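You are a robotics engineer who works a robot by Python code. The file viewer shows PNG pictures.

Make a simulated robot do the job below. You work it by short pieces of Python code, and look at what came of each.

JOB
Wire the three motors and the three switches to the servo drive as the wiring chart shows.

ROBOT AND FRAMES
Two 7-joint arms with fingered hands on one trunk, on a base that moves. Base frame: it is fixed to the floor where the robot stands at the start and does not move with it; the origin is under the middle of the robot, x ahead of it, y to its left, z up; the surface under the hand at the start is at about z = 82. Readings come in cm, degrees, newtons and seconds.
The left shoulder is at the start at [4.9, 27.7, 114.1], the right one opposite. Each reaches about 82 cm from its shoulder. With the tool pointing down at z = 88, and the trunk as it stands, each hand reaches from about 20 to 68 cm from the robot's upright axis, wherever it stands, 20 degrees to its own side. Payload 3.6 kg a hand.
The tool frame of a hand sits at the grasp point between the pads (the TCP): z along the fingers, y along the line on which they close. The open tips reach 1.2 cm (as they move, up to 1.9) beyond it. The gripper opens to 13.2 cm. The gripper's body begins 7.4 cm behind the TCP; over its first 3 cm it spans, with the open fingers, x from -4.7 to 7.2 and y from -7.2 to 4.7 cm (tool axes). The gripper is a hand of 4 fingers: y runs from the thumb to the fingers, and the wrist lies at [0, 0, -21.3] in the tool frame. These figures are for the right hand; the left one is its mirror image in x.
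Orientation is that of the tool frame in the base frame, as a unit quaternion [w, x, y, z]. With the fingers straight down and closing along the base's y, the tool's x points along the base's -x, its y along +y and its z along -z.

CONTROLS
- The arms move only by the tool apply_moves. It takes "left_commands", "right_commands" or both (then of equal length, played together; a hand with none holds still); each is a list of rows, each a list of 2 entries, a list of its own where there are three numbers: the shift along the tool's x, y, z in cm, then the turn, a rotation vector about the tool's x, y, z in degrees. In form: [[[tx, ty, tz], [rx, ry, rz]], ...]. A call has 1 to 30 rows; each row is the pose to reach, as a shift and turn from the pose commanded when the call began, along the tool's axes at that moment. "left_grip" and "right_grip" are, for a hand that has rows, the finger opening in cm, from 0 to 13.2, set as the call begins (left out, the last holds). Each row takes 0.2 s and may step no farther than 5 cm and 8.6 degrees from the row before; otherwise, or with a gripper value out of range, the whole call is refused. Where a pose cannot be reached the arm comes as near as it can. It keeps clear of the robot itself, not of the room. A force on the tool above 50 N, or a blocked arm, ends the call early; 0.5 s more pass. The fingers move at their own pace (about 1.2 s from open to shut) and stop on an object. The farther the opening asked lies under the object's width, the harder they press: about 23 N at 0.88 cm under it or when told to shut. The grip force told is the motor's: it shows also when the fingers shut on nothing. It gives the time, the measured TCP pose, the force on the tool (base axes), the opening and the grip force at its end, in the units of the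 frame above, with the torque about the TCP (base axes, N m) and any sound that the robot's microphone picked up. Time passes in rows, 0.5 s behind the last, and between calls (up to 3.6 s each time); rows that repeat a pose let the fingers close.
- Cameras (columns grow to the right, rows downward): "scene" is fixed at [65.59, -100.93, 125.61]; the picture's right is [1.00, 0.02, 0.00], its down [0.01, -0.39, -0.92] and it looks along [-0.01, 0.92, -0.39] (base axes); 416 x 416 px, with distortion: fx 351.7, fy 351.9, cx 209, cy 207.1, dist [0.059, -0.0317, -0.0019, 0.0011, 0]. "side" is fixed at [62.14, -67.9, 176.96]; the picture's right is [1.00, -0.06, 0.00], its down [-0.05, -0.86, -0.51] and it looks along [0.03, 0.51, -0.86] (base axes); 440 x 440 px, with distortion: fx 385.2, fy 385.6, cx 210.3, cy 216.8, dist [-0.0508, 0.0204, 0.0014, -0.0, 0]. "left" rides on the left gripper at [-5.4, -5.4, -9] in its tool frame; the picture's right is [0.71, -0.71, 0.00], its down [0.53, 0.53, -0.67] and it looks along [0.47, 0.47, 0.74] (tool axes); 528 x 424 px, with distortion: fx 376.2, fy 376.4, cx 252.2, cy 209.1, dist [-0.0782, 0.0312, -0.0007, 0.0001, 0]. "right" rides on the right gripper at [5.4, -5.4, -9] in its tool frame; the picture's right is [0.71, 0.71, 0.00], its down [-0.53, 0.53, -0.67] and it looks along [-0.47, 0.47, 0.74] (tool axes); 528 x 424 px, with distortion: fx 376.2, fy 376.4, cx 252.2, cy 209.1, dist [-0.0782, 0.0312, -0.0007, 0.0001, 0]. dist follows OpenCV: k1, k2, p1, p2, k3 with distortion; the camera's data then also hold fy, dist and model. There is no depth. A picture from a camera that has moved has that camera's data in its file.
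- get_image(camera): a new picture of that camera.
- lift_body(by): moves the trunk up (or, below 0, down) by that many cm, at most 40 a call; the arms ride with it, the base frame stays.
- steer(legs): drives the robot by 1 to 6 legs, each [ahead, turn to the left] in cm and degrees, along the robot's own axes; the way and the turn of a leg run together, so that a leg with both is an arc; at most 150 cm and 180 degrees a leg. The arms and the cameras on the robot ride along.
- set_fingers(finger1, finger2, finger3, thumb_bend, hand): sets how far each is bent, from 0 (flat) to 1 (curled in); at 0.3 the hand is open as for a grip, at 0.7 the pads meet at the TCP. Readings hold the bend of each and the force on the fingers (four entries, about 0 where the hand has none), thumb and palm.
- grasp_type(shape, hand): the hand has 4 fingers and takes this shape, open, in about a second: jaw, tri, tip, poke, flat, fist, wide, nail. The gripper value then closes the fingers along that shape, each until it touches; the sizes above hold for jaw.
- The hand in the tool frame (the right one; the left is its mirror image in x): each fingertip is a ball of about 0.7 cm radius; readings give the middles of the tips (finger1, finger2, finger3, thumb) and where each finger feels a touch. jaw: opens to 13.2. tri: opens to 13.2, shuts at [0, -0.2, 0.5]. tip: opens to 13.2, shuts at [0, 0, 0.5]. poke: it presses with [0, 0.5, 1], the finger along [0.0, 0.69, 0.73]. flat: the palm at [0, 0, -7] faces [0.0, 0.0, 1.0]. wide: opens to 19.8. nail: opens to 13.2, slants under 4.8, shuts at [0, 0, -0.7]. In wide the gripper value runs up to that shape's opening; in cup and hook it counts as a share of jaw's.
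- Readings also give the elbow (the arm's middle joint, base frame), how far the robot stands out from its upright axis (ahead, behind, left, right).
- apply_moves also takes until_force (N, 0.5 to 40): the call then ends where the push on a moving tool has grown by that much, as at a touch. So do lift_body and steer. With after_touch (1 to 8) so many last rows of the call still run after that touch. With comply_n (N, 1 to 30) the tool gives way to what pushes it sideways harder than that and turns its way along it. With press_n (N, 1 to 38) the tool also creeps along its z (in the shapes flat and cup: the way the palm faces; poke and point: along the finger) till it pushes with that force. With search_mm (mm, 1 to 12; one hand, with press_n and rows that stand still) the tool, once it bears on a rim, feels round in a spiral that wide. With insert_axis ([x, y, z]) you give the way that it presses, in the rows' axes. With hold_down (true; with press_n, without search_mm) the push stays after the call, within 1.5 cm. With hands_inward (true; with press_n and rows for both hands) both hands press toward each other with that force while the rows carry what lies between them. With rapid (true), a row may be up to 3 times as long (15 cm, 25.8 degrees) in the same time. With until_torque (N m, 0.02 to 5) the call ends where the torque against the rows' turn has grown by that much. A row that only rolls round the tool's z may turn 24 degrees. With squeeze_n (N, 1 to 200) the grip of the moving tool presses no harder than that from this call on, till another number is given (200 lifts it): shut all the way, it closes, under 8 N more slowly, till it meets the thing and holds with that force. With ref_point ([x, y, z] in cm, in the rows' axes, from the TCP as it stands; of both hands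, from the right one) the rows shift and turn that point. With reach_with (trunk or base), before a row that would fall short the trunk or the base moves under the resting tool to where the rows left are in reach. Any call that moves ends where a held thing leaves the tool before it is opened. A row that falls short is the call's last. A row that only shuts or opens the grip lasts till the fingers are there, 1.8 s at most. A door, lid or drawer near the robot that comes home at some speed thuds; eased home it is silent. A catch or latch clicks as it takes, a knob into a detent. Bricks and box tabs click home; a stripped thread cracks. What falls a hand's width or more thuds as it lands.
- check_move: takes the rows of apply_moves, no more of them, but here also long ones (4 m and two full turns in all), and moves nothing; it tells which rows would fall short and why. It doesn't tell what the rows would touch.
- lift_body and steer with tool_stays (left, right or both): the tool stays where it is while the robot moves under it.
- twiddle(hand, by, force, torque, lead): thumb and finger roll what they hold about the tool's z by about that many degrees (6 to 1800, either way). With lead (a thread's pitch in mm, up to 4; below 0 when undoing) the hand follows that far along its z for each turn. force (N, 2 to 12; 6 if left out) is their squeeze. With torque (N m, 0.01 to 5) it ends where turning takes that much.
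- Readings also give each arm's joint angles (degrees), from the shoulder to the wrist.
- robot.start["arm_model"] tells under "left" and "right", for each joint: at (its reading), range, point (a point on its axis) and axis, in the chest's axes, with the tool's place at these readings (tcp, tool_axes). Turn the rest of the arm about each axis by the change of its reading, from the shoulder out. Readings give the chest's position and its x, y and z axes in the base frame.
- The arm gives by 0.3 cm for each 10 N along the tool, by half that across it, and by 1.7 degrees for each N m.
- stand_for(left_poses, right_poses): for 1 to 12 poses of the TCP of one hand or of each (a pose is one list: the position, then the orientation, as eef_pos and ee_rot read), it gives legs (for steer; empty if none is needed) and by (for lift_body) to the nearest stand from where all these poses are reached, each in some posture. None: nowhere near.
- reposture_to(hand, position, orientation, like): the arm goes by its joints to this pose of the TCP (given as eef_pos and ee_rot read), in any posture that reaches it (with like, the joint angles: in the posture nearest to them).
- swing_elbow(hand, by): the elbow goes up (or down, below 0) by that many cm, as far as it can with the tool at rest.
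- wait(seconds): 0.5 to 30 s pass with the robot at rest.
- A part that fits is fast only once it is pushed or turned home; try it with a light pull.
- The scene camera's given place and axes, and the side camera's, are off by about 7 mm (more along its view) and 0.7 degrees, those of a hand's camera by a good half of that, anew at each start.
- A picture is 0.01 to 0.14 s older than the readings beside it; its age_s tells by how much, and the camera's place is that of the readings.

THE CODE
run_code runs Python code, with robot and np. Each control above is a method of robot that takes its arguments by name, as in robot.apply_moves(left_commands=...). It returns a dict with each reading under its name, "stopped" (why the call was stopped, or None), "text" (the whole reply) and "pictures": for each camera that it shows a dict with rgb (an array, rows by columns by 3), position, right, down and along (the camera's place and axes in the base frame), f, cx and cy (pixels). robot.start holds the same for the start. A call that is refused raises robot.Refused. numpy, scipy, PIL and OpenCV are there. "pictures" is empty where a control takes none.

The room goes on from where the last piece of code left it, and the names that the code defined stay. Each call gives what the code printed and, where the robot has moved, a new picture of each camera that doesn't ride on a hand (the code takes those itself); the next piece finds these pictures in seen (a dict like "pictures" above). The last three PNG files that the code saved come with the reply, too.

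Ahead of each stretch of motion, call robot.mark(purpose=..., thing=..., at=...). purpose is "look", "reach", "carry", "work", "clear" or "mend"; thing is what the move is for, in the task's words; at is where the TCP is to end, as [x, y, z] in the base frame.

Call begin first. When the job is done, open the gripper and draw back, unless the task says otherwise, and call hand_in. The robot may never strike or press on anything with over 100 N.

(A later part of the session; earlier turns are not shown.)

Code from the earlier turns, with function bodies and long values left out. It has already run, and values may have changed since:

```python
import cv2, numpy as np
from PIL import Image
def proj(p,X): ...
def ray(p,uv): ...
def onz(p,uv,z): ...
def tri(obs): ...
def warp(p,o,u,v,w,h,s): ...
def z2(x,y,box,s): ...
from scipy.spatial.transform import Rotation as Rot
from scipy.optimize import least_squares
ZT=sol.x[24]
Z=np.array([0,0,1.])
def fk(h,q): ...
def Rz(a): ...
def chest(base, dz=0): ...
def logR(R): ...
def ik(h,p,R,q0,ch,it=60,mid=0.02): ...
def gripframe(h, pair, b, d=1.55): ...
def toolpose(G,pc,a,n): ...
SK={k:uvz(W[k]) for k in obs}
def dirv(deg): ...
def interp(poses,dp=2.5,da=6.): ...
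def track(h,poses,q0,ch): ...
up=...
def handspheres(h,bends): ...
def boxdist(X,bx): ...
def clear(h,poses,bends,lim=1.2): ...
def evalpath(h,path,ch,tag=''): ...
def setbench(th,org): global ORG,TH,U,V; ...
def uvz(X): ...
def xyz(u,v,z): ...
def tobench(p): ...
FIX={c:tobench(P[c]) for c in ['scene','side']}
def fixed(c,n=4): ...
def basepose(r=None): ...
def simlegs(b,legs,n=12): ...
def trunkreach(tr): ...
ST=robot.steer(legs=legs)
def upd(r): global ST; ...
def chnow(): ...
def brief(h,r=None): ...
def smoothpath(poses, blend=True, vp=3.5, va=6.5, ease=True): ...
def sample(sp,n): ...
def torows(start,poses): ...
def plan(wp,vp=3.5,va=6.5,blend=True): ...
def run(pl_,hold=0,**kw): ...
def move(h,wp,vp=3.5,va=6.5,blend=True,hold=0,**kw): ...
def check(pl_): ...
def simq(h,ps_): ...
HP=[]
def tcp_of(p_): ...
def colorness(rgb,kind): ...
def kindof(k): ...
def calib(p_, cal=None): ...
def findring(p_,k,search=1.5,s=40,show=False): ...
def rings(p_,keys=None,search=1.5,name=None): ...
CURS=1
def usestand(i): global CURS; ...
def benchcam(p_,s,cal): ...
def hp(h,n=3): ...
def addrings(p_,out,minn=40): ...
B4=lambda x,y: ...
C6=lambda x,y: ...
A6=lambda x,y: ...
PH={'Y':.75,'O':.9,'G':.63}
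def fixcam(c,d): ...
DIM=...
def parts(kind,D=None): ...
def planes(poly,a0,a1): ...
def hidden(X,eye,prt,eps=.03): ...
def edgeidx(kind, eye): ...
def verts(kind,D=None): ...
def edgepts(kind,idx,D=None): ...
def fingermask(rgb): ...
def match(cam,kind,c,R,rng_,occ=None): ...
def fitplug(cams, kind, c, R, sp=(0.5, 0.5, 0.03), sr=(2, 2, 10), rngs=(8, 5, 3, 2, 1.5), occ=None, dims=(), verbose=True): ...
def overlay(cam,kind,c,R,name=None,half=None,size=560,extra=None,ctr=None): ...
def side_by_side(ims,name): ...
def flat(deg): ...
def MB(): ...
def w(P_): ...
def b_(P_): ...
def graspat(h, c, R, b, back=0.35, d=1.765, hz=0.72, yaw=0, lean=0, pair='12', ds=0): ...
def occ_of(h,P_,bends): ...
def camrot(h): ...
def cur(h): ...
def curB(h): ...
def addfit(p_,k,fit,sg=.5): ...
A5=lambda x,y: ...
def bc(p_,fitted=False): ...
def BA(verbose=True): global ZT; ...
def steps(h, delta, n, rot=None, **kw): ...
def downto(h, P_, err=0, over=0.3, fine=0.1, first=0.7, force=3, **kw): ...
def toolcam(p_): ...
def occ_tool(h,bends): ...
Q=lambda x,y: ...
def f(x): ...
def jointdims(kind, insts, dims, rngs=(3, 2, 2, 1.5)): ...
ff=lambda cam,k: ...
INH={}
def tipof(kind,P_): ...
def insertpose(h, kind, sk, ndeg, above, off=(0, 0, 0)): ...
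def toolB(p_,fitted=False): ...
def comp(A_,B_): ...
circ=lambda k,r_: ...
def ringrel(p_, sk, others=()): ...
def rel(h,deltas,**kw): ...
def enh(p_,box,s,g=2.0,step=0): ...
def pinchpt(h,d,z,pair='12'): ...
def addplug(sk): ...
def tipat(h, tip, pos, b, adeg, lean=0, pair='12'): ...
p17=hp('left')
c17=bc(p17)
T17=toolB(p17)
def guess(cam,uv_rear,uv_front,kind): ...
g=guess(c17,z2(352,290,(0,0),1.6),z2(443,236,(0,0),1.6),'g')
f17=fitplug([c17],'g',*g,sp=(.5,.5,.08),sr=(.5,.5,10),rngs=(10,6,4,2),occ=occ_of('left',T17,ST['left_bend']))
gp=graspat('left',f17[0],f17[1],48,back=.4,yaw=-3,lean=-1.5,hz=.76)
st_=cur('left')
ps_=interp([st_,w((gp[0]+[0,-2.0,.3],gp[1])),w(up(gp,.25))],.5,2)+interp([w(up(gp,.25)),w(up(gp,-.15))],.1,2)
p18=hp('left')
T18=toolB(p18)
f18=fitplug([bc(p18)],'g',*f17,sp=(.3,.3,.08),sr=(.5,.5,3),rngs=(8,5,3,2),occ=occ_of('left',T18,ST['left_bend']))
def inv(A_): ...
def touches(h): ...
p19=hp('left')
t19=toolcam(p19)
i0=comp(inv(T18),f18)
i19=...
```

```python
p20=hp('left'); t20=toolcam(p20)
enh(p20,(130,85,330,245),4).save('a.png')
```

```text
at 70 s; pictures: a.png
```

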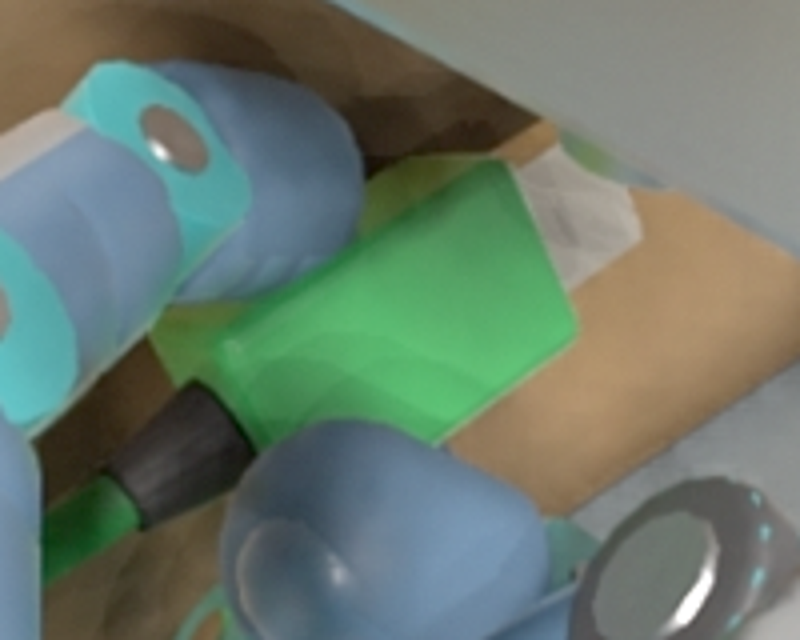

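```python
robot.mark(purpose='mend',thing='plug of the second green lead: pinch it squarely',at=list(map(float,w(gp)[0])))
upd(robot.set_fingers(hand='left',finger1=0.59,finger2=0.59)); brief('left')
p21=hp('left'); T21=toolB(p21)
f21=fitplug([bc(p21)],'g',*f18,sp=(.3,.3,.08),sr=(.5,.5,5),rngs=(12,8,5,3,2),occ=occ_of('left',T21,ST['left_bend']))
print('tips in plug frame',((T21[0]+np.array(ST['left_fingertips'])[:2]@T21[1].T-f21[0])@f21[1]).round(2))
overlay(bc(p21),'g',*f21,name='a.png',size=500)
```

```text
t 71.4 stopped: None | tcp [88.21  6.4  84.26] F [ 0.5 -0.2  0.5] mean [0.5 0.3 1.7] T [-0.01, 0.0, -0.02] q [ 66.  63. -81.  56.  64. -94.  -6.] 
   bend [0.61, 0.59, 0.91, 1.0] ff [0.1, 0.0, 0.0, 0.0, 0.0, 0.0] tips [[-2.14, -0.01, 0.64], [0.01, 2.74, -0.01], [-1.54, -0.08, -2.46], [-0.06, 2.63, -3.83]]
fit g d [ 0.05 -0.13  0.08 -0.01 -0.23  3.52] sd [0.05 0.07 0.06 0.47 0.42 0.88] n [(58, 69)] rms 0.48
tips in plug frame [[-0.07  1.49 -0.15]
 [-1.25 -1.85  0.13]]
at 71 s; pictures: scene, side, a.png
```

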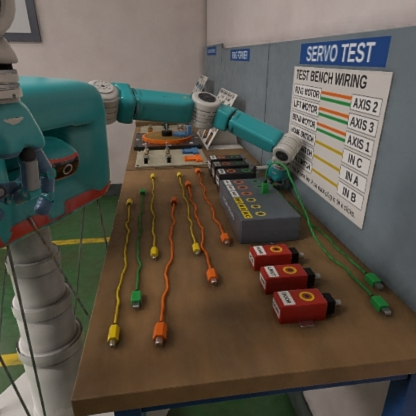

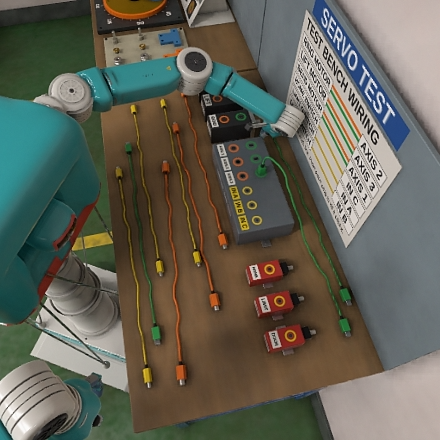

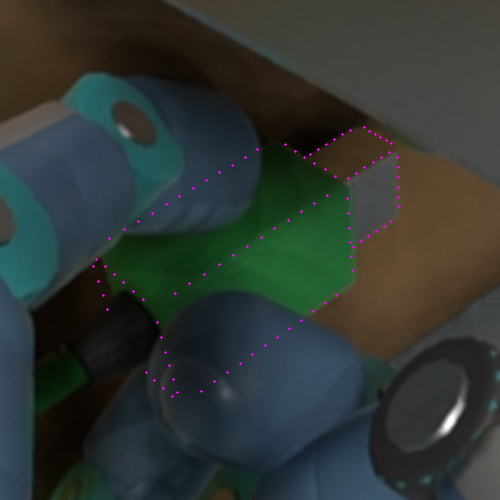

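```python
upd(robot.wait(seconds=0.5)); brief('left')
```

```text
t 72.0 stopped: None | tcp [88.23  6.4  84.3 ] F [0.6 0.3 1. ] mean [-0.2  0.2  0.2] T [0.02, 0.01, 0.0] q [ 66.  63. -81.  56.  64. -94.  -6.] 
   bend [0.6, 0.59, 0.91, 1.0] ff [0.3, 0.0, 0.0, 0.1, 0.0, 0.0] tips [[-2.41, -0.04, 0.48], [-0.01, 2.63, 0.19], [-1.54, -0.08, -2.46], [-0.06, 2.63, -3.83]]
   >> left_touch: [[-2.88, 0.45, 0.91], -, -, -]
at 72 s; pictures: scene, side
```

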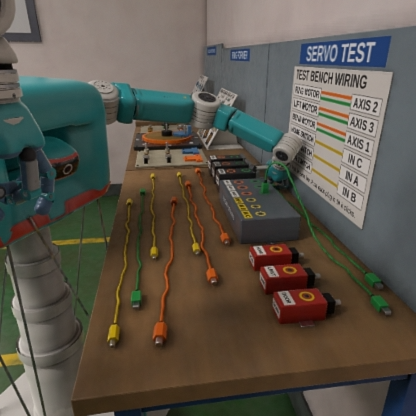

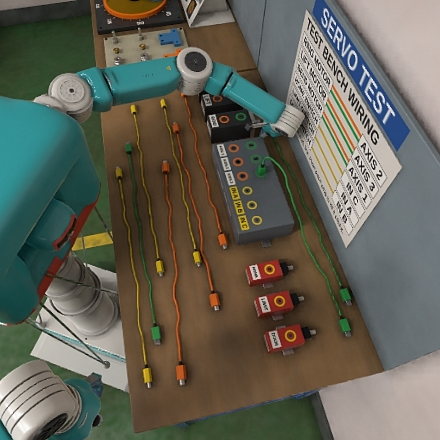

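```python
rel('left',[[0,.05,.12]]*3); print(ST['left_fingertips'][:2])
for b in (.67,.76,.86):
    upd(robot.set_fingers(hand='left',finger1=b,finger2=b)); print(b,ST['left_fingertips'][:2],ST['left_finger forces'][:2],touches('left'),ST.get('left_mean force'))
    tp=np.array(ST['left_fingertips'])
    if abs(-tp[0,0]-tp[1,1])>.7: break
def hp(h,n=3):
    ps_=[robot.get_image(camera=h)['pictures'][h] for i in range(n+2)]; ps_.sort(key=lambda p_:p_['age_s'])
    ims=np.array([p_['rgb'] for p_ in ps_],np.float32); ref=cv2.blur(ims[0],(3,3))
    keep=[im for im in ims if (np.abs(cv2.blur(im,(3,3))-ref).max(2)>14).mean()<.002]
    p_=dict(ps_[0]); p_['rgb']=np.clip(np.mean(keep,0)+.5,0,255).astype(np.uint8); p_['hand']=h; p_['stand']=CURS; p_['n']=len(keep); HP.append(p_); return p_
p22=hp('left'); t22=toolcam(p22); i0=comp(inv(T21),f21); print(p22['n'])
i22=fitplug([t22],'g',i0[0]+.2*i0[1][:,0],i0[1],sp=(.3,.12,.12),sr=(4,3,3),rngs=(12,8,5,3,2),occ=occ_tool('left',ST['left_bend']))
print('tips in plug frame',((np.array(ST['left_fingertips'])[:2]-i22[0])@i22[1]).round(2))
overlay(t22,'g',*i22,name='a.png',size=560)
```

```text
[[-2.41, -0.04, 0.48], [0.02, 2.62, 0.35]]
0.67 [[-1.85, -0.04, 0.94], [0.07, 1.96, 0.93]] [5.7, 5.6] [[-1.47, 0.28, 0.93], [-0.26, 1.73, 0.86], None, None] [0.05, -0.49, 1.11]
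0.76 [[-1.71, 0.09, 0.68], [0.07, 1.96, 0.93]] [9.3, 9.2] [[-1.47, 0.29, 0.81], [-0.24, 1.65, 0.78], None, None] [0.19, -1.05, 1.36]
0.86 [[-1.66, 0.05, 0.76], [0.03, 2.18, 0.84]] [10.1, 10.1] [[-1.32, 0.31, 0.89], [-0.33, 1.73, 0.85], None, None] [0.14, -0.3, 2.1]
5
fit g d [-0.03 -0.03 -0.02  5.58 -0.34 -3.23] sd [0.06 0.08 0.07 1.22 0.82 0.92] n [(53, 79)] rms 0.49
tips in plug frame [[-0.06  1.1  -0.12]
 [-0.42 -1.6  -0.06]]
at 76 s; pictures: scene, side, a.png
```

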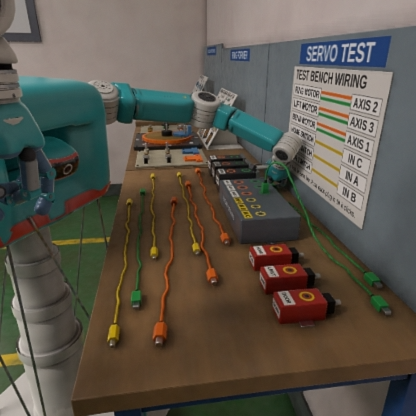

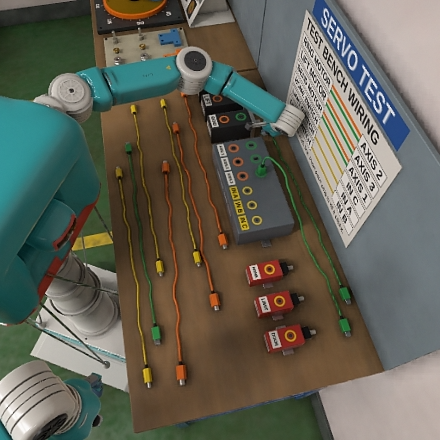

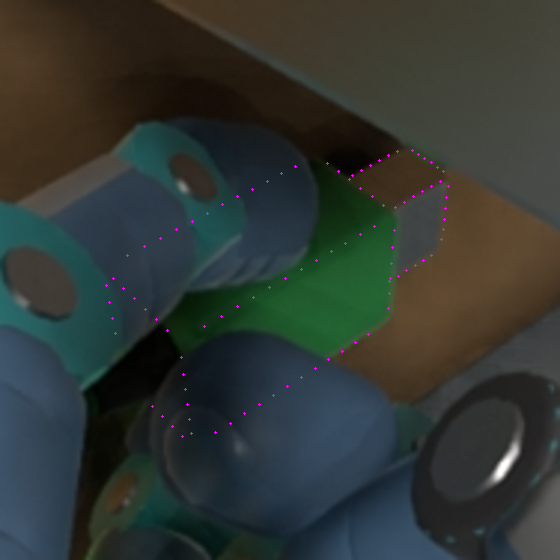

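```python
INH['left']=i22
hov=insertpose('left','g','A2g',90,1.0); c_=curB('left')
robot.mark(purpose='carry',thing='second green lead, first plug, to AXIS 2',at=list(map(float,w(hov)[0])))
def part(R0,R1,t): return Rot.from_rotvec(logR(R1@R0.T)*t).as_matrix()@R0
wp=[w((c_[0]+[0,-1,8.5],c_[1])),w((np.array([84.5,-3,98.5]),part(c_[1],hov[1],.35))),w(up(hov,3.5)),w(hov)]
pl_=plan({'left':wp},vp=1.8,va=6.5); simq('left',pl_['left']); print(clear('left',pl_['left'],ST['left_bend'],1.0))
print([uvz(p_+R_@tipof('g',INH['left'])).round(1).tolist() for p_,R_ in pl_['left'][::3]])
run(pl_,hold=1); brief('left')
def aim(h,kind,sk,name='a.png',prior=None,sp=(.15,.15,.15),sr=(3,3,3),rngs=(8,5,3,2),pic=None,size=620):
    # measure the held plug and the socket in one picture; both depths also from their sizes
    p_=pic or hp(h); t_=toolcam(p_); T_=toolB(p_); cam=bc(p_)
    i_=fitplug([t_],kind,*(prior or INH[h]),sp=sp,sr=sr,rngs=rngs,occ=occ_tool(h,ST[h+'_bend']))
    tc=[x for x in (touches(h) or []) if x]
    X,d=ringrel(p_,sk); pw=comp(T_,i_); tip=tipof(kind,pw); rd=(X-cam['position'])/np.linalg.norm(X-cam['position'])
    Xs=cam['position']+(X-cam['position'])*RTRUE[kind]/d['r']
    print('  tip-hole',(tip-X).round(2),'by ring size',(tip-Xs).round(2),'axis',pw[1][:,0].round(3),'n',pw[1][:,2].round(3),'ray',rd.round(2))
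    if len(tc)==2: print('  touch in plug frame',((np.array(tc)-i_[0])@i_[1]).round(2).tolist())
    ex=np.array([X+[a*.64,b*.44,0] for a in(-1,1) for b in(-1,1)]) if kind=='g' else np.array([X+[HOLE[kind]*np.cos(a),HOLE[kind]*np.sin(a),0] for a in np.arange(12)*np.pi/6])
    cam2=dict(cam); cam2['rgb']=np.clip((cam['rgb']/255.)**.7*255*1.15,0,255).astype(np.uint8)
    im=overlay(cam2,kind,*pw,half=95,size=size,ctr=pw[0]+1.2*pw[1][:,0],extra=ex,name=name)
    return dict(p=p_,i=i_,X=X,Xs=Xs,tip=tip,pw=pw,ray=rd,d=d,T=T_,im=im)
RTRUE={'g':1.35,'o':1.25,'y':1.1}; HOLE={'o':.62,'y':.46}
A=aim('left','g','A2g')
```

```text
left rows 23 end q [ 35.  99. -54.  97. 149. -38. -33.] err 0.00 margin 13 elbow min z 110 end [ 53.  22. 117.]
{('f2tip', 'table'): 0.43, ('f1tip', 'table'): 0.59, ('f2', 'wall'): 0.61, ('palm', 'wall'): 0.61, ('f2', 'table'): 0.62, ('f1', 'table'): 0.71}
[[88.2, 8.7, 83.4], [88.2, 8.2, 88.3], [87.3, 5.6, 92.5], [85.5, 0.9, 94.8], [83.4, -3.1, 95.4], [81.5, -5.9, 94.3], [79.6, -8.8, 93.6], [78.6, -10.2, 90.3]]
t 81.1 stopped: None | tcp [78.29 -8.74 92.38] F [-0.   0.3 -0.5] mean None T [0.03, 0.0, 0.03] q [ 35. 100. -54.  98. 150. -38. -34.] 
   bend [0.64, 0.6, 0.92, 1.0] ff [9.6, 9.5, 0.0, 0.0, 0.0, 0.0] tips [[-1.66, 0.05, 0.76], [0.03, 2.18, 0.84], [-1.5, -0.01, -2.64], [-0.06, 2.63, -3.83]]
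   >> left_touch: [[-1.31, 0.23, 0.88], [-0.28, 1.69, 0.92], -, -]
   >> left joints allow a turn about the tool's z of: [160.0, -210.0]
fit g d [ 0.04 -0.01 -0.06  3.01 -3.61 -3.53] sd [0.06 0.09 0.07 1.12 0.74 1.05] n [(53, 76)] rms 0.61
  ring A2g [ 0.25 -0.17  0.  ] n 61 r 1.373 rms 0.016
  tip-hole [-0.18  0.41  1.13] by ring size [-0.02  0.29  0.97] axis [ 0.06   0.062 -0.996] n [0.047 0.997 0.065] ray [ 0.62 -0.49 -0.61]
  touch in plug frame [[0.0, 0.73, -0.06], [-0.21, -1.04, 0.04]]
at 81 s; pictures: scene, side, a.png
```

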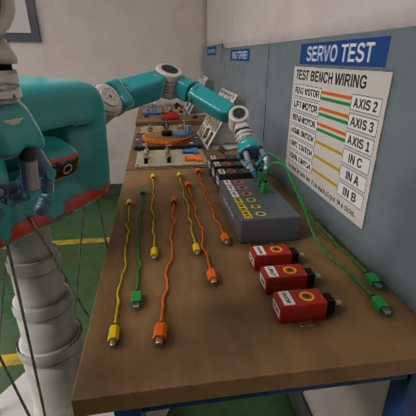

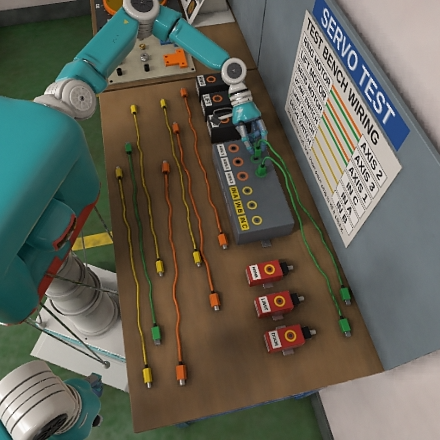

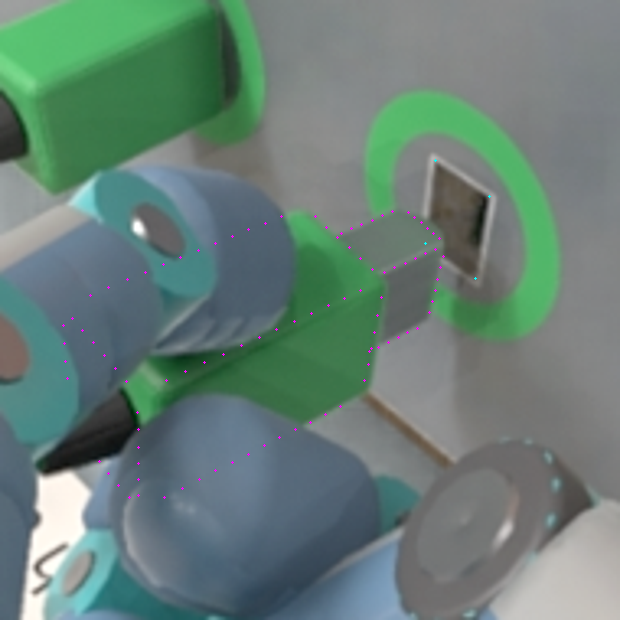

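```python
def fitplug(cams,kind,c,R,sp=(.5,.5,.03),sr=(2,2,10),rngs=(8,5,3,2,1.5),occ=None,verbose=True,touch=None,man=None,x0=None):
    c0,R0=np.array(c,float),np.array(R,float); x=np.zeros(6) if x0 is None else np.array(x0,float)
    def ps(x): return c0+R0@x[:3],R0@Rot.from_rotvec(np.radians(x[3:6])).as_matrix()
    def extra(x):
        c,R=ps(x); r=[x[:3]/np.array(sp),x[3:6]/np.array(sr)]
        if touch is not None:
            t=np.array(touch); ax=(t[0]-t[1])/np.linalg.norm(t[0]-t[1]); m=t.mean(0)-c; m=m-R[:,0]*(m@R[:,0]); r.append([m@ax/.05])
        for X,uv in man or []: r.append((proj(cams[0],c+R@np.array(X))[0]-uv)/.7)
        return r
    if man: x=least_squares(lambda x:np.concatenate(extra(x)),x).x
    ms=[]
    for rg in rngs:
        ms=[match(cam,kind,*ps(x),rg,occ) for cam in cams]
        def f(x):
            c,R=ps(x); r=[]
            for cam,(idx,rs,_) in zip(cams,ms):
                if not rs: continue
                X,_=edgepts(kind,[idx[e[0]] for e in rs]); uv=proj(cam,X@R.T+c)
                e=((uv-np.array([e[1] for e in rs]))*np.array([e[2] for e in rs])).sum(1); s=max(.5,rg/4)
                r.append(np.sign(e)*np.sqrt(2*np.log1p((e/s)**2/2))*s/1.5*np.array([e_[3] for e_ in rs]))
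            return np.concatenate(r+extra(x))
        so=least_squares(f,x); x=so.x
    if verbose and rngs: print('  fit',kind,'d',x.round(2),'n',[(len(m[1]),len(m[2])) for m in ms],'rms %.2f'%(1.5*np.sqrt(np.mean(so.fun**2))))
    return ps(x)
enh(A['p'],(150,100,330,235),7,g=1.8,step=10).save('a.png')
```

```text
at 81 s; pictures: a.png
```

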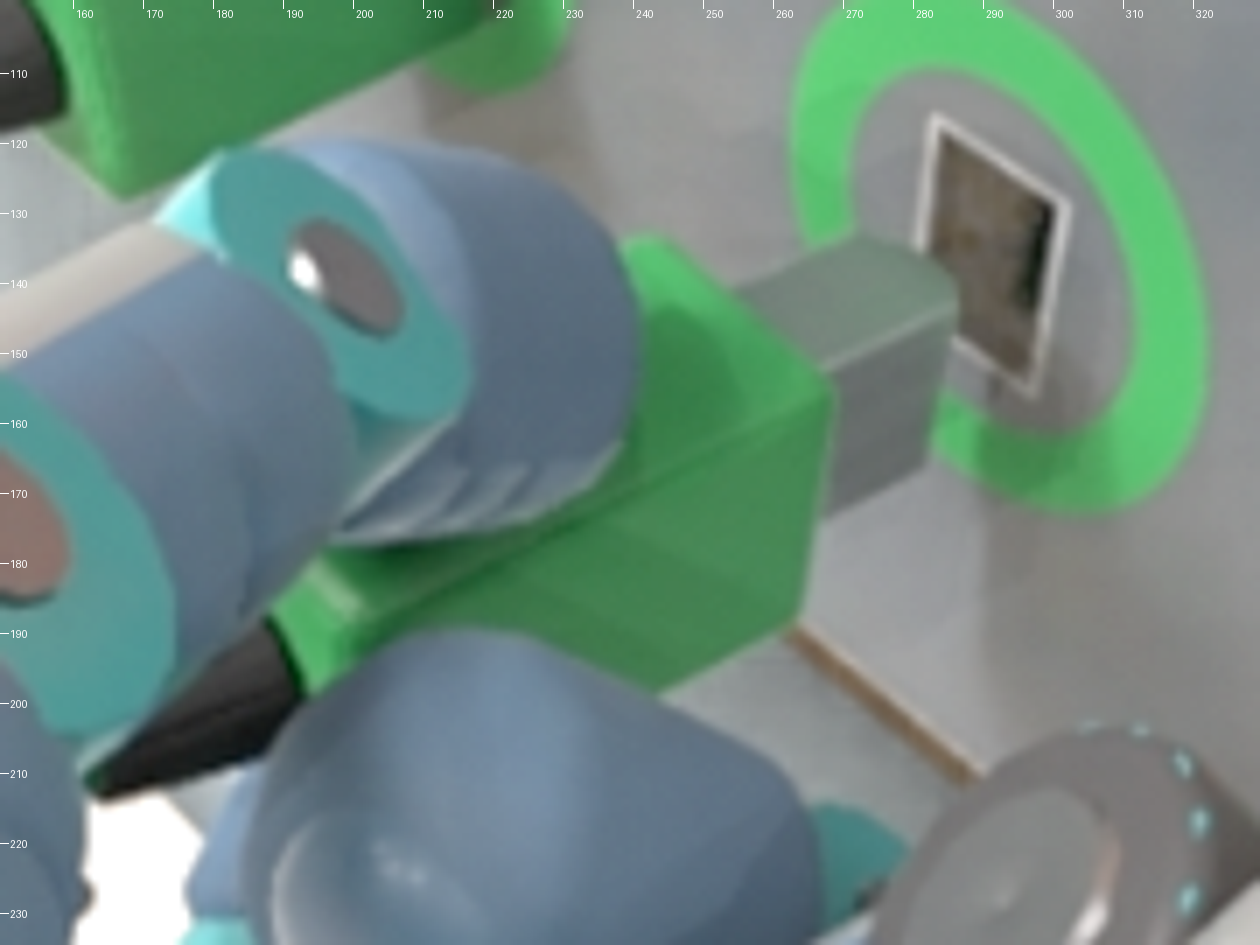

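```python
def corner(sg): D=DIM['g']; return np.array(sg)*[D['L']/2,D['w'],D['h']]
def pincorner(sg): D=DIM['g']; return np.array([D['L']/2+D['pl'],sg[0]*D['pw'],sg[1]*D['ph']])
Q=lambda x,y:np.array(z2(x,y,(150,100),7))
man=[(corner((1,1,1)),Q(836,386)),(corner((1,-1,1)),Q(804,620)),(corner((1,1,-1)),Q(647,226)),(corner((-1,1,1)),Q(350,620)),(pincorner((1,1)),Q(961,297)),(pincorner((-1,1)),Q(928,467)),(pincorner((1,-1)),Q(877,226))]
t_=toolcam(A['p']); tc=np.array([[-1.31,.26,.88],[-.3,1.71,.89]])
for touch in (None,tc):
  for rg in ((),(3,2)):
    i_=fitplug([t_],'g',*i22,sp=(.3,.3,.3),sr=(6,6,6),rngs=rg,man=man,touch=touch,occ=occ_tool('left',ST['left_bend']))
    pw=comp(A['T'],i_); tip=tipof('g',pw); print('tip-hole',(tip-A['X']).round(2),(tip-A['Xs']).round(2),'axis',pw[1][:,0].round(3),'n',pw[1][:,2].round(3),'touch',((tc-i_[0])@i_[1]).round(2).tolist(),'res',np.round([np.linalg.norm(proj(t_,i_[0]+i_[1]@X)[0]-uv) for X,uv in man],1))
```

```text
tip-hole [0.05 0.21 0.91] [0.2  0.08 0.75] axis [ 0.06   0.021 -0.998] n [0.017 1.    0.022] touch [[-0.24, 0.92, 0.05], [-0.48, -0.83, 0.09]] res [2.  0.7 2.6 1.1 0.1 0.1 1.6]
  fit g d [ 0.28 -0.28 -0.2   1.3  -1.41 -3.49] n [(53, 77)] rms 1.13
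tip-hole [0.08 0.18 0.88] [0.24 0.06 0.72] axis [ 0.058  0.025 -0.998] n [0.018 0.999 0.026] touch [[-0.27, 0.96, 0.09], [-0.51, -0.79, 0.13]] res [1.8 0.8 2.7 1.1 0.2 0.2 1.5]
tip-hole [0.02 0.22 0.93] [0.18 0.1  0.77] axis [ 0.063  0.018 -0.998] n [0.017 1.    0.02 ] touch [[-0.22, 0.89, 0.03], [-0.45, -0.87, 0.07]] res [2.1 0.8 2.5 1.1 0.1 0.2 1.6]
  fit g d [ 0.24 -0.22 -0.15  1.36 -1.17 -3.8 ] n [(53, 77)] rms 1.13
tip-hole [0.03 0.22 0.92] [0.19 0.09 0.77] axis [ 0.064  0.021 -0.998] n [0.019 1.    0.022] touch [[-0.23, 0.9, 0.04], [-0.46, -0.86, 0.08]] res [2.  0.9 2.5 1.1 0.2 0.3 1.6]
at 81 s; pictures: none, as the robot has not moved
```

```python
def relpose(h,T_,goal,n,hold=0,tail=(),**kw):
    # rows that take the tool from its pose T_ (bench, as read) to goal, then through further shifts (bench)
    ps_=[(T_[0]+(goal[0]-T_[0])*i/n,part(T_[1],goal[1],i/n)) for i in range(1,n+1)]; ps_+=[ps_[-1]]*hold+[(goal[0]+np.array(d),goal[1]) for d in tail]
    return upd(robot.apply_moves(**{h+'_commands':torows(T_,ps_)},**kw))
def uprightpose(kind,T_,i_,hole,above,ndeg=None,frac=1.):
    pw=comp(T_,i_); n=pw[1][:,2]*[1,1,0] if ndeg is None else np.array([np.cos(np.radians(ndeg)),np.sin(np.radians(ndeg)),0]); n/=np.linalg.norm(n)
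    R=part(T_[1],np.c_[-Z,np.cross(n,-Z),n]@i_[1].T,frac)
    return np.array(hole)+above*Z-R@tipof(kind,i_),R
INH['left']=i_; hole=.35*A['X']+.65*A['Xs']
robot.mark(purpose='work',thing='green plug into AXIS 2',at=list(map(float,w(insertpose('left','g','A2g',90,-1.2))[0])))
relpose('left',A['T'],uprightpose('g',A['T'],i_,hole,.28,90),4,hold=1); brief('left')
A=aim('left','g','A2g',sp=(.02,.02,.02),sr=(.4,.4,.4),rngs=(2,))
```

```text
t 82.2 stopped: None | tcp [78.22 -8.72 91.89] F [-0.3  0.6  1.3] mean None T [-0.01, -0.02, 0.0] q [ 35.  98. -54.  96. 151. -40. -32.] 
   bend [0.64, 0.6, 0.92, 1.0] ff [9.4, 9.5, 0.0, 0.0, 0.0, 0.0] tips [[-1.66, 0.05, 0.76], [0.03, 2.18, 0.84], [-1.5, -0.01, -2.64], [-0.06, 2.63, -3.83]]
   >> left_touch: [[-1.33, 0.3, 0.9], [-0.27, 1.83, 0.95], -, -]
   >> left joints allow a turn about the tool's z of: [160.0, -210.0]
  fit g d [-0.   -0.   -0.    0.   -0.13 -0.08] n [(51, 77)] rms 0.61
  ring A2g [ 0.09 -0.07  0.  ] n 60 r 1.358 rms 0.022
  tip-hole [0.04 0.06 0.24] by ring size [0.09 0.02 0.18] axis [ 0.003  0.    -1.   ] n [-0.  1.  0.] ray [ 0.62 -0.5  -0.61]
  touch in plug frame [[-0.24, 0.88, 0.0], [-0.46, -0.97, 0.02]]
at 83 s; pictures: scene, side, a.png
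```

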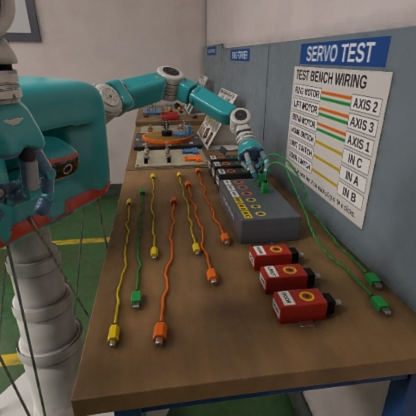

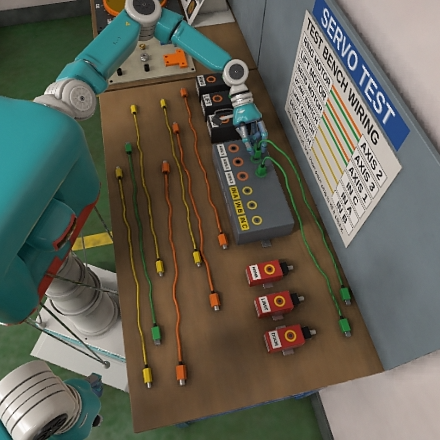

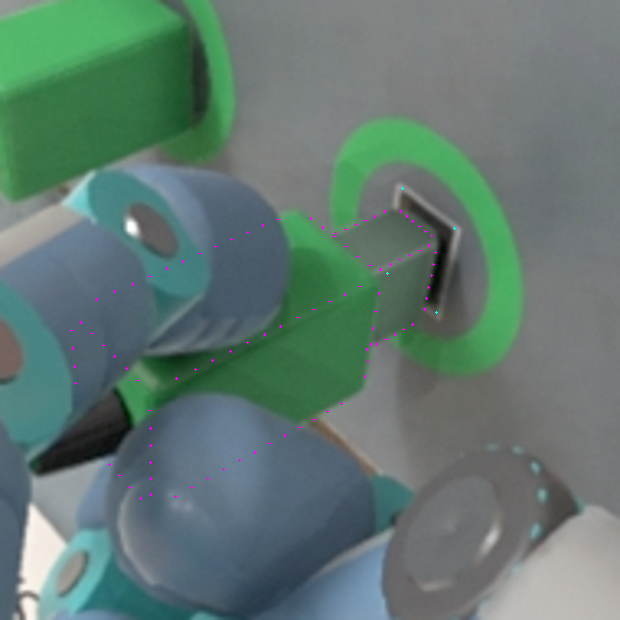

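```python
rel('left',[[-.06,-.03,-.1*i] for i in range(1,11)],until_force=3); brief('left')
pz=hp('left'); enh(pz,(150,100,330,235),4,g=1.8).save('a.png')
```

```text
t 84.5 stopped: stopped in row 7 (left hand): the force on the tool changed by as much as was asked; the commanded pose now lies on the row's line, as far along as the tool got | tcp [78.22 -8.79 91.44] F [-1.5  1.6  2.6] mean None T [-0.03, 0.02, -0.01] q [ 35.  98. -54.  96. 151. -39. -33.] 
   bend [0.63, 0.6, 0.91, 1.0] ff [10.3, 9.2, 0.0, 0.1, 0.1, 0.0] tips [[-1.66, 0.05, 0.76], [0.03, 2.18, 0.84], [-1.49, 0.04, -2.44], [-0.06, 2.63, -3.83]]
   >> left_touch: [[-1.41, 0.26, 0.86], [-0.38, 1.84, 0.9], -, -]
   >> left joints allow a turn about the tool's z of: [160.0, -210.0]
   >> stopped in row 7 (left hand): the force on the tool changed by as much as was asked; the commanded pose now lies on the row's line, as far along as the tool got
at 84 s; pictures: scene, side, a.png
```

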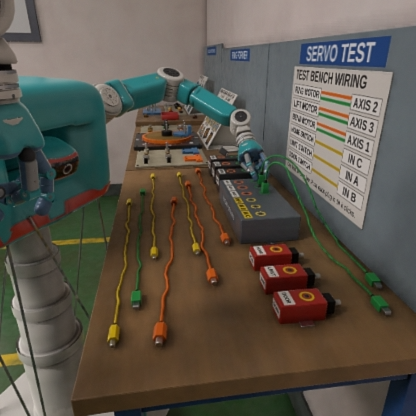

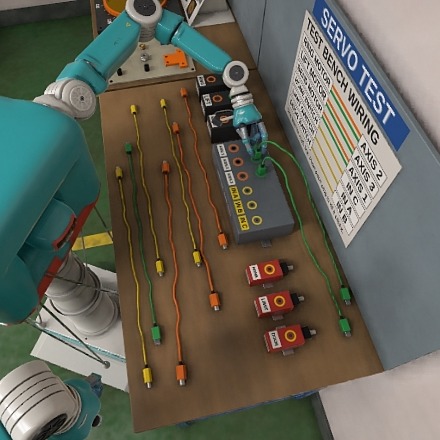

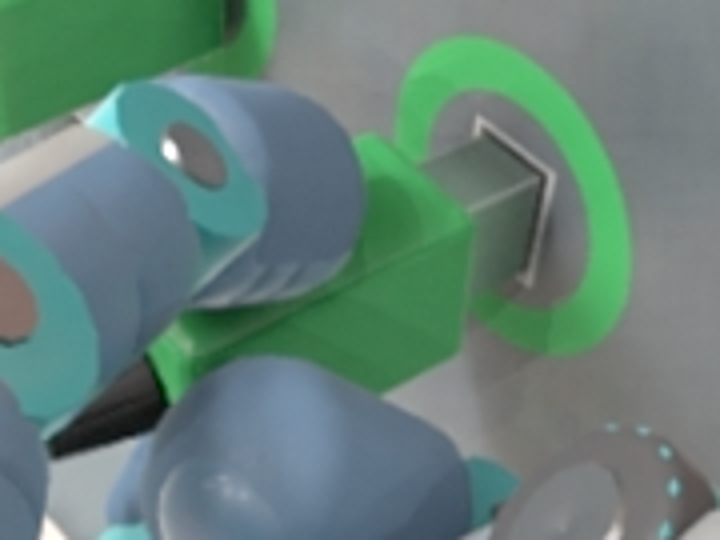

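```python
rel('left',[[-.05,.05,-.12*i] for i in range(1,14)],until_force=9); brief('left')
pz=hp('left'); enh(pz,(150,100,330,235),4,g=1.8).save('a.png')
```

```text
t 87.4 stopped: None | tcp [78.36 -8.77 90.27] F [-2.   0.4  8.1] mean None T [-0.14, -0.03, 0.0] q [ 33.  96. -54.  95. 152. -39. -35.] 
   bend [0.63, 0.6, 0.91, 1.0] ff [9.5, 7.2, 0.0, 0.0, 0.0, 0.1] tips [[-1.57, -0.02, 0.68], [0.03, 2.18, 0.84], [-1.49, 0.04, -2.44], [-0.06, 2.63, -3.83]]
   >> left_touch: [[-1.45, 0.34, 1.12], [-0.33, 1.82, 0.9], -, -]
   >> left joints allow a turn about the tool's z of: [160.0, -210.0]
at 87 s; pictures: scene, side, a.png
```

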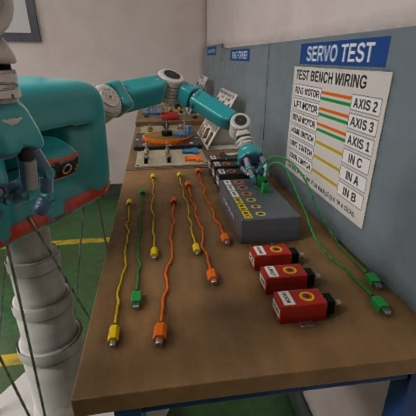

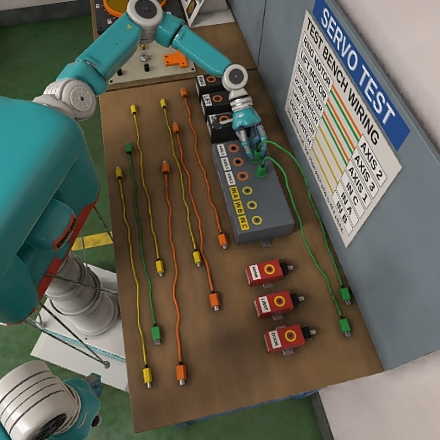

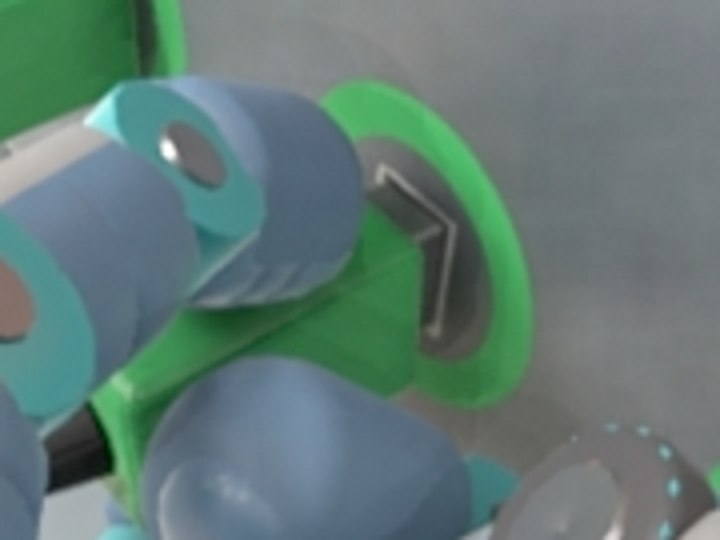

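```python
OPEN={'g':.587,'y':.589,'o':.572}
def pinchf(h,b,pair='12'):
    return upd(robot.set_fingers(hand=h,**({'finger1':b,'finger2':b} if pair=='12' else {'finger3':b,'thumb_bend':b})))
def heard(): return [l for l in ST['text'].split('\n') if l.startswith('heard')]
def seat(h,kind,sk,off=(0,0,0),depth=.7,force=13,pair='12'):
    pinchf(h,OPEN[kind],pair); T_=curB(h)
    dl=SK[sk]+[0,0,4.2-depth+.8]+np.array(off)-(T_[0]+T_[1]@pinchpt(h,.95,.7,pair)); print('  shift',dl.round(2))
    rel(h,[dl*[0,0,.2],dl*[.3,.3,.55],dl*[.7,.7,.9],dl])
    pinchf(h,.74,pair); print('  closed',ST[h+'_fingertips'][:2],ST[h+'_finger forces'][:4],ST[h+'_mean force'],heard())
    pa=hp(h,1); z0=curB(h)[0][2]
    tp=np.array(ST[h+'_fingertips']); k=[0,1] if pair=='12' else [2,3]
    if np.abs(tp[k,:2]).max()>1.75: print('  fingers not closed on the boot'); return pa,None
    rel(h,[[0,0,-.15*i] for i in range(1,14)],until_force=force); brief(h); print('  went',round(curB(h)[0][2]-z0,2))
    return pa,hp(h,1)
pa,pb=seat('left','g','A2g')
side_by_side([enh(p_,(120,75,370,285),2.2) for p_ in (pa,pb) if p_],'a.png')
```

```text
shift [-0.02 -0.39  3.17]
  closed [[-0.91, 0.0, 0.48], [0.01, 1.32, 0.56]] [3.7, 4.0, 0.1, 0.0] [-0.09, -0.19, 0.43] []
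t 93.6 stopped: stopped in row 11 (left hand): the force on the tool changed by as much as was asked; the commanded pose now lies on the row's line, as far along as the tool got | tcp [78.28 -9.12 92.48] F [-2.  -0.2  4.2] mean None T [-0.09, 0.05, -0.06] q [ 34.  98. -52.  96. 151. -40. -31.] 
   bend [0.67, 0.66, 0.91, 1.0] ff [7.7, 3.6, 0.1, 0.0, 0.0, 0.1] tips [[-1.12, -0.02, 0.59], [0.01, 1.32, 0.56], [-1.49, 0.04, -2.44], [0.07, 2.45, -3.9]]
   >> left_touch: [[-0.81, 0.08, 1.08], [-0.29, 1.0, 0.64], -, -]
   >> left joints allow a turn about the tool's z of: [160.0, -210.0]
   >> heard: snap
   >> stopped in row 11 (left hand): the force on the tool changed by as much as was asked; the commanded pose now lies on the row's line, as far along as the tool got
  went -0.6
at 94 s; pictures: scene, side, a.png
```

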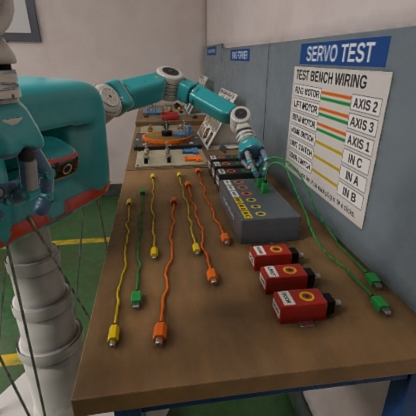

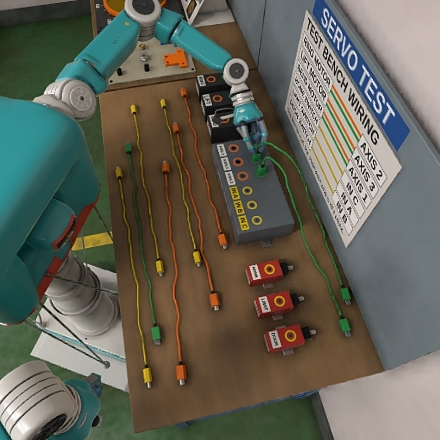

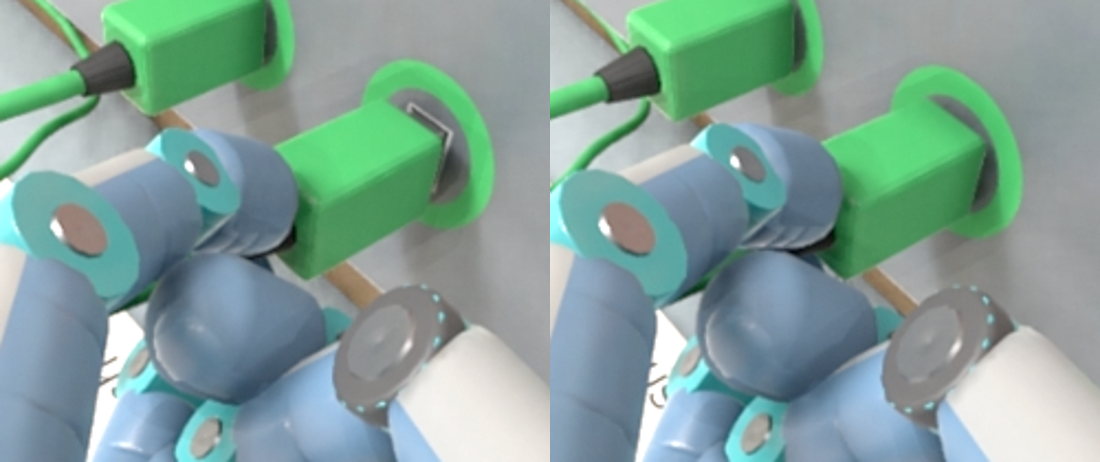

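```python
addplug('A2g')
robot.mark(purpose='clear',thing='green plug in AXIS 2',at=list(map(float,xyz(62,2,103))))
pinchf('left',.59); c_=curB('left')
# strut lines from the two stands
def robotcam(cam,b):
    q=dict(cam); M=Rz(b[2]).T; q['position']=M@(cam['position']-[b[0],b[1],0])
    for k in ['right','down','along']: q[k]=M@cam[k]
    return q
bA=np.array([.14,-.18,-9.34]); bB=basepose(); print(bB)
cA=robotcam(FIX['scene'],bA); cB=robotcam(FIX['scene'],bB)
for nm,a1,a2,b1,b2 in [('FL-left',z2(205,328,(0,90),4),z2(360,890,(0,90),4),z2(334,477,(0,60),3.4),z2(361,645,(0,60),3.4)),('FL-cross',z2(78,358,(0,90),4),z2(355,910,(0,90),4),z2(105,542,(0,60),3.4),z2(303,878,(0,60),3.4))]:
    nA=np.cross(*ray(cA,[a1,a2])); nB=np.cross(*ray(cB,[b1,b2]))
    print(nm,[np.linalg.solve([nA,nB,Z],[nA@cA['position'],nB@cB['position'],z]).round(1).tolist() for z in (24,78,82,92)])
print('chest corner',tri([(cA,np.array(z2(228,295,(0,90),4))),(cB,np.array(z2(373,420,(0,60),3.4)))]))
sd=fixed('side'); im=warp(sd,[100,-25,ZT+.6],[0,-1,0],[-1,0,0],50,25,22); Image.fromarray(im).save('a.png')
```

```text
[ 15.04187337 -23.97619372 -30.91800337]
FL-left [[20.4, 5.7, 24.0], [11.4, 13.9, 78.0], [10.7, 14.5, 82.0], [9.1, 16.0, 92.0]]
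FL-cross [[18.2, 10.6, 24.0], [13.4, -3.8, 78.0], [13.1, -4.9, 82.0], [12.2, -7.6, 92.0]]
chest corner (array([ 8.31029315, 23.03314472, 90.5968933 ]), [array([-1.2, -2.3]), array([1. , 2.9])])
at 95 s; pictures: scene, side, a.png
```

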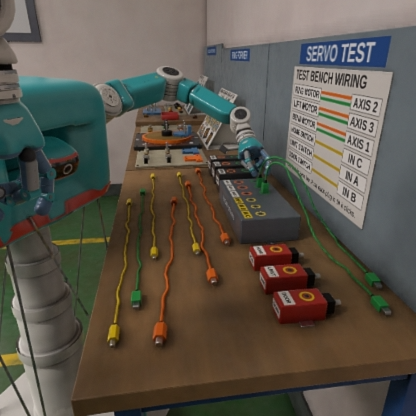

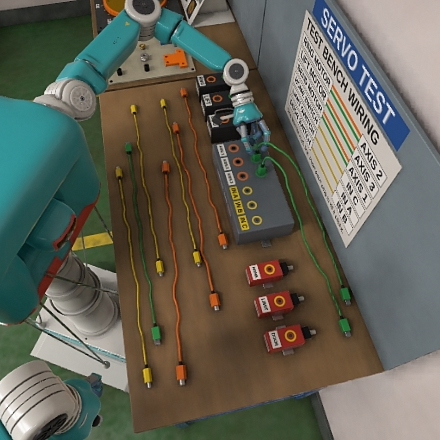

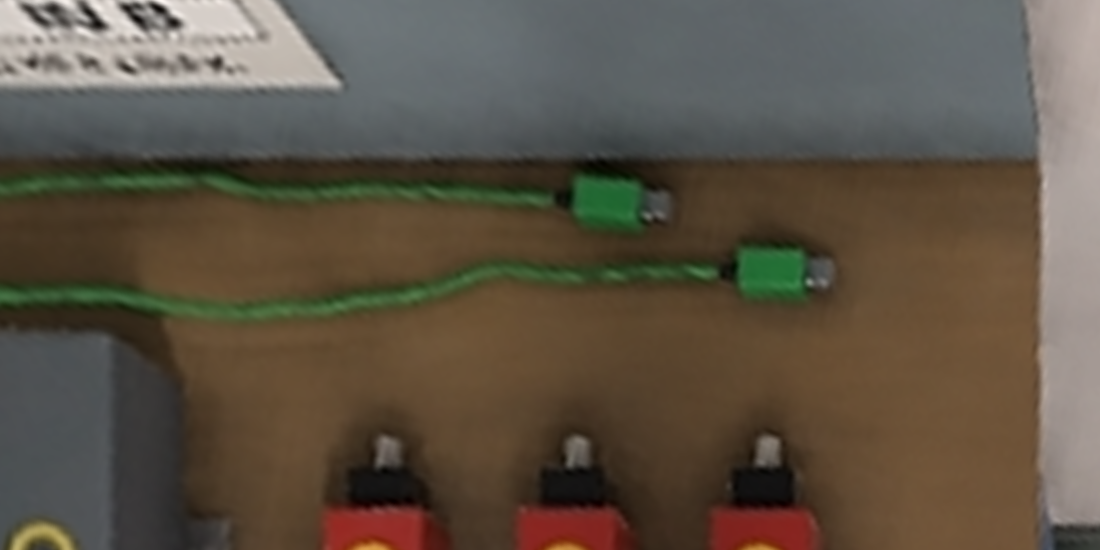

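```python
def trunkreach(tr): tr=np.atleast_2d(tr); return (tr[:,0]+np.maximum(11.3*np.cos(np.radians(tr[:,2]))+15.5*np.abs(np.sin(np.radians(tr[:,2]))),13.5*np.cos(np.radians(tr[:,2]))+5*np.abs(np.sin(np.radians(tr[:,2]))))).max()
def dvec(deg): return np.array([np.cos(np.radians(deg)),np.sin(np.radians(deg)),0])
def nominal_ins(h,sk,ndeg,b,above=0,pair='12'): return toolpose(gripframe(h,pair,b,1.35),SK[sk]+(1.9+above)*Z,-Z,dvec(ndeg))
def best(h,P_,ch,seeds):
    out=[]
    for s in seeds:
        q,e,pts=ik(h,*w(P_),s,ch,it=50,mid=.01)
        if e<.15: out.append((q,uvz(pts[3])))
    return out
FL=[[80,55,-98,50,78,-95,0],[60,75,-70,60,70,-95,0],[40,80,-45,70,60,-90,-10]]; FI=[[40,85,-50,85,140,-50,-25],[70,60,-80,60,110,-50,0]]
for base in [(16,-24,30),(15,-14,32),(14.5,-12,38),(14.5,-8,40),(14,-12,50),(14,-8,50),(14,-16,58)]:
    ch=chest(base); print(base,'trunk %.1f'%trunkreach(np.array(base)))
    for nm,P_,sd_ in [('G3R',graspat('right',[88,-52.7,0],flat(-90),44),FL),('G2R',graspat('right',[87.6,-60,0],flat(-90),44),FL),('RING',nominal_ins('right','RINGg',-90,44),FI),('LIFT',nominal_ins('right','LIFTg',-90,44),FI)]:
        o=best('right',P_,ch,sd_); print('   ',nm,[(q.round(0).tolist(),e.round(0).tolist()) for q,e in o[:2]])
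```

```text
(16, -24, 30) trunk 33.5
    G3R [([75.0, 58.0, -100.0, 51.0, 75.0, -93.0, -3.0], [65.0, -50.0, 111.0]), ([70.0, 58.0, -88.0, 51.0, 67.0, -96.0, -4.0], [64.0, -51.0, 110.0])]
    G2R [([70.0, 67.0, -96.0, 56.0, 71.0, -89.0, -6.0], [64.0, -55.0, 112.0]), ([65.0, 67.0, -85.0, 56.0, 64.0, -93.0, -7.0], [63.0, -56.0, 110.0])]
    RING []
    LIFT []
(15, -14, 32) trunk 32.8
    G3R [([67.0, 70.0, -93.0, 53.0, 70.0, -87.0, -10.0], [63.0, -46.0, 111.0]), ([61.0, 70.0, -81.0, 53.0, 63.0, -90.0, -12.0], [63.0, -47.0, 110.0])]
    G2R [([61.0, 75.0, -91.0, 50.0, 69.0, -81.0, -16.0], [62.0, -49.0, 111.0]), ([55.0, 75.0, -77.0, 50.0, 62.0, -85.0, -18.0], [61.0, -50.0, 110.0])]
    RING []
    LIFT [([75.0, 28.0, -58.0, 44.0, 99.0, -51.0, 5.0], [62.0, -23.0, 107.0]), ([75.0, 28.0, -59.0, 44.0, 100.0, -51.0, 5.0], [62.0, -23.0, 107.0])]
(14.5, -12, 38) trunk 32.9
    G3R [([60.0, 81.0, -92.0, 59.0, 72.0, -83.0, -9.0], [63.0, -45.0, 113.0]), ([51.0, 81.0, -76.0, 59.0, 65.0, -87.0, -11.0], [63.0, -46.0, 111.0])]
    G2R [([53.0, 85.0, -90.0, 54.0, 73.0, -76.0, -16.0], [62.0, -47.0, 113.0]), ([46.0, 85.0, -76.0, 54.0, 67.0, -79.0, -17.0], [62.0, -48.0, 111.0])]
    RING [([80.0, 19.0, -53.0, 20.0, 100.0, -53.0, -4.0], [59.0, -12.0, 109.0]), ([80.0, 19.0, -54.0, 20.0, 101.0, -52.0, -4.0], [59.0, -12.0, 109.0])]
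    LIFT [([69.0, 44.0, -61.0, 63.0, 99.0, -47.0, 15.0], [65.0, -25.0, 108.0]), ([70.0, 45.0, -63.0, 63.0, 101.0, -46.0, 15.0], [65.0, -25.0, 108.0])]
(14.5, -8, 40) trunk 33.1
    G3R [([54.0, 87.0, -90.0, 58.0, 73.0, -78.0, -12.0], [63.0, -42.0, 113.0]), ([45.0, 86.0, -76.0, 58.0, 68.0, -82.0, -13.0], [62.0, -43.0, 112.0])]
    G2R [([47.0, 88.0, -89.0, 50.0, 77.0, -70.0, -20.0], [62.0, -44.0, 113.0]), ([40.0, 88.0, -76.0, 50.0, 71.0, -73.0, -21.0], [62.0, -44.0, 112.0])]
    RING [([72.0, 37.0, -60.0, 52.0, 98.0, -48.0, 13.0], [65.0, -16.0, 107.0]), ([73.0, 37.0, -62.0, 52.0, 100.0, -47.0, 13.0], [65.0, -16.0, 108.0])]
    LIFT [([65.0, 56.0, -61.0, 75.0, 100.0, -45.0, 18.0], [67.0, -26.0, 108.0]), ([66.0, 56.0, -64.0, 75.0, 102.0, -43.0, 17.0], [67.0, -26.0, 109.0])]
(14, -12, 50) trunk 33.1
    G3R [([45.0, 98.0, -91.0, 68.0, 80.0, -74.0, -5.0], [65.0, -42.0, 116.0]), ([34.0, 98.0, -77.0, 68.0, 77.0, -76.0, -6.0], [65.0, -43.0, 116.0])]
    G2R [([37.0, 100.0, -92.0, 62.0, 85.0, -64.0, -13.0], [64.0, -44.0, 116.0]), ([24.0, 100.0, -76.0, 62.0, 82.0, -67.0, -13.0], [64.0, -45.0, 116.0])]
    RING [([68.0, 49.0, -62.0, 60.0, 98.0, -44.0, 20.0], [68.0, -17.0, 108.0]), ([69.0, 50.0, -64.0, 60.0, 100.0, -43.0, 20.0], [68.0, -17.0, 109.0])]
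    LIFT [([61.0, 67.0, -63.0, 82.0, 100.0, -39.0, 24.0], [69.0, -27.0, 110.0]), ([63.0, 68.0, -66.0, 82.0, 102.0, -38.0, 24.0], [69.0, -27.0, 111.0])]
(14, -8, 50) trunk 33.1
    G3R [([41.0, 99.0, -92.0, 64.0, 82.0, -69.0, -9.0], [65.0, -39.0, 116.0]), ([30.0, 99.0, -78.0, 64.0, 80.0, -71.0, -10.0], [64.0, -40.0, 116.0])]
    G2R [([32.0, 99.0, -92.0, 55.0, 90.0, -59.0, -19.0], [64.0, -40.0, 115.0]), ([20.0, 99.0, -76.0, 55.0, 86.0, -62.0, -19.0], [64.0, -41.0, 115.0])]
    RING [([65.0, 57.0, -63.0, 71.0, 99.0, -42.0, 23.0], [69.0, -17.0, 109.0]), ([67.0, 58.0, -65.0, 71.0, 100.0, -41.0, 23.0], [69.0, -17.0, 109.0])]
    LIFT [([57.0, 74.0, -61.0, 88.0, 102.0, -38.0, 23.0], [69.0, -27.0, 111.0]), ([59.0, 74.0, -65.0, 88.0, 104.0, -36.0, 22.0], [69.0, -26.0, 112.0])]
(14, -16, 58) trunk 33.1
    G3R [([38.0, 106.0, -94.0, 75.0, 86.0, -69.0, 0.0], [67.0, -42.0, 119.0]), ([23.0, 105.0, -78.0, 75.0, 85.0, -70.0, -0.0], [67.0, -42.0, 119.0])]
    G2R [([29.0, 107.0, -97.0, 70.0, 92.0, -58.0, -7.0], [66.0, -43.0, 119.0]), ([14.0, 107.0, -81.0, 70.0, 92.0, -59.0, -7.0], [66.0, -43.0, 119.0])]
    RING [([66.0, 57.0, -63.0, 65.0, 98.0, -41.0, 26.0], [70.0, -18.0, 109.0]), ([67.0, 58.0, -66.0, 65.0, 100.0, -40.0, 25.0], [70.0, -18.0, 110.0])]
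    LIFT [([58.0, 75.0, -64.0, 86.0, 100.0, -35.0, 29.0], [71.0, -27.0, 112.0]), ([60.0, 76.0, -67.0, 86.0, 102.0, -34.0, 29.0], [71.0, -27.0, 112.0])]
at 95 s; pictures: none, as the robot has not moved
```

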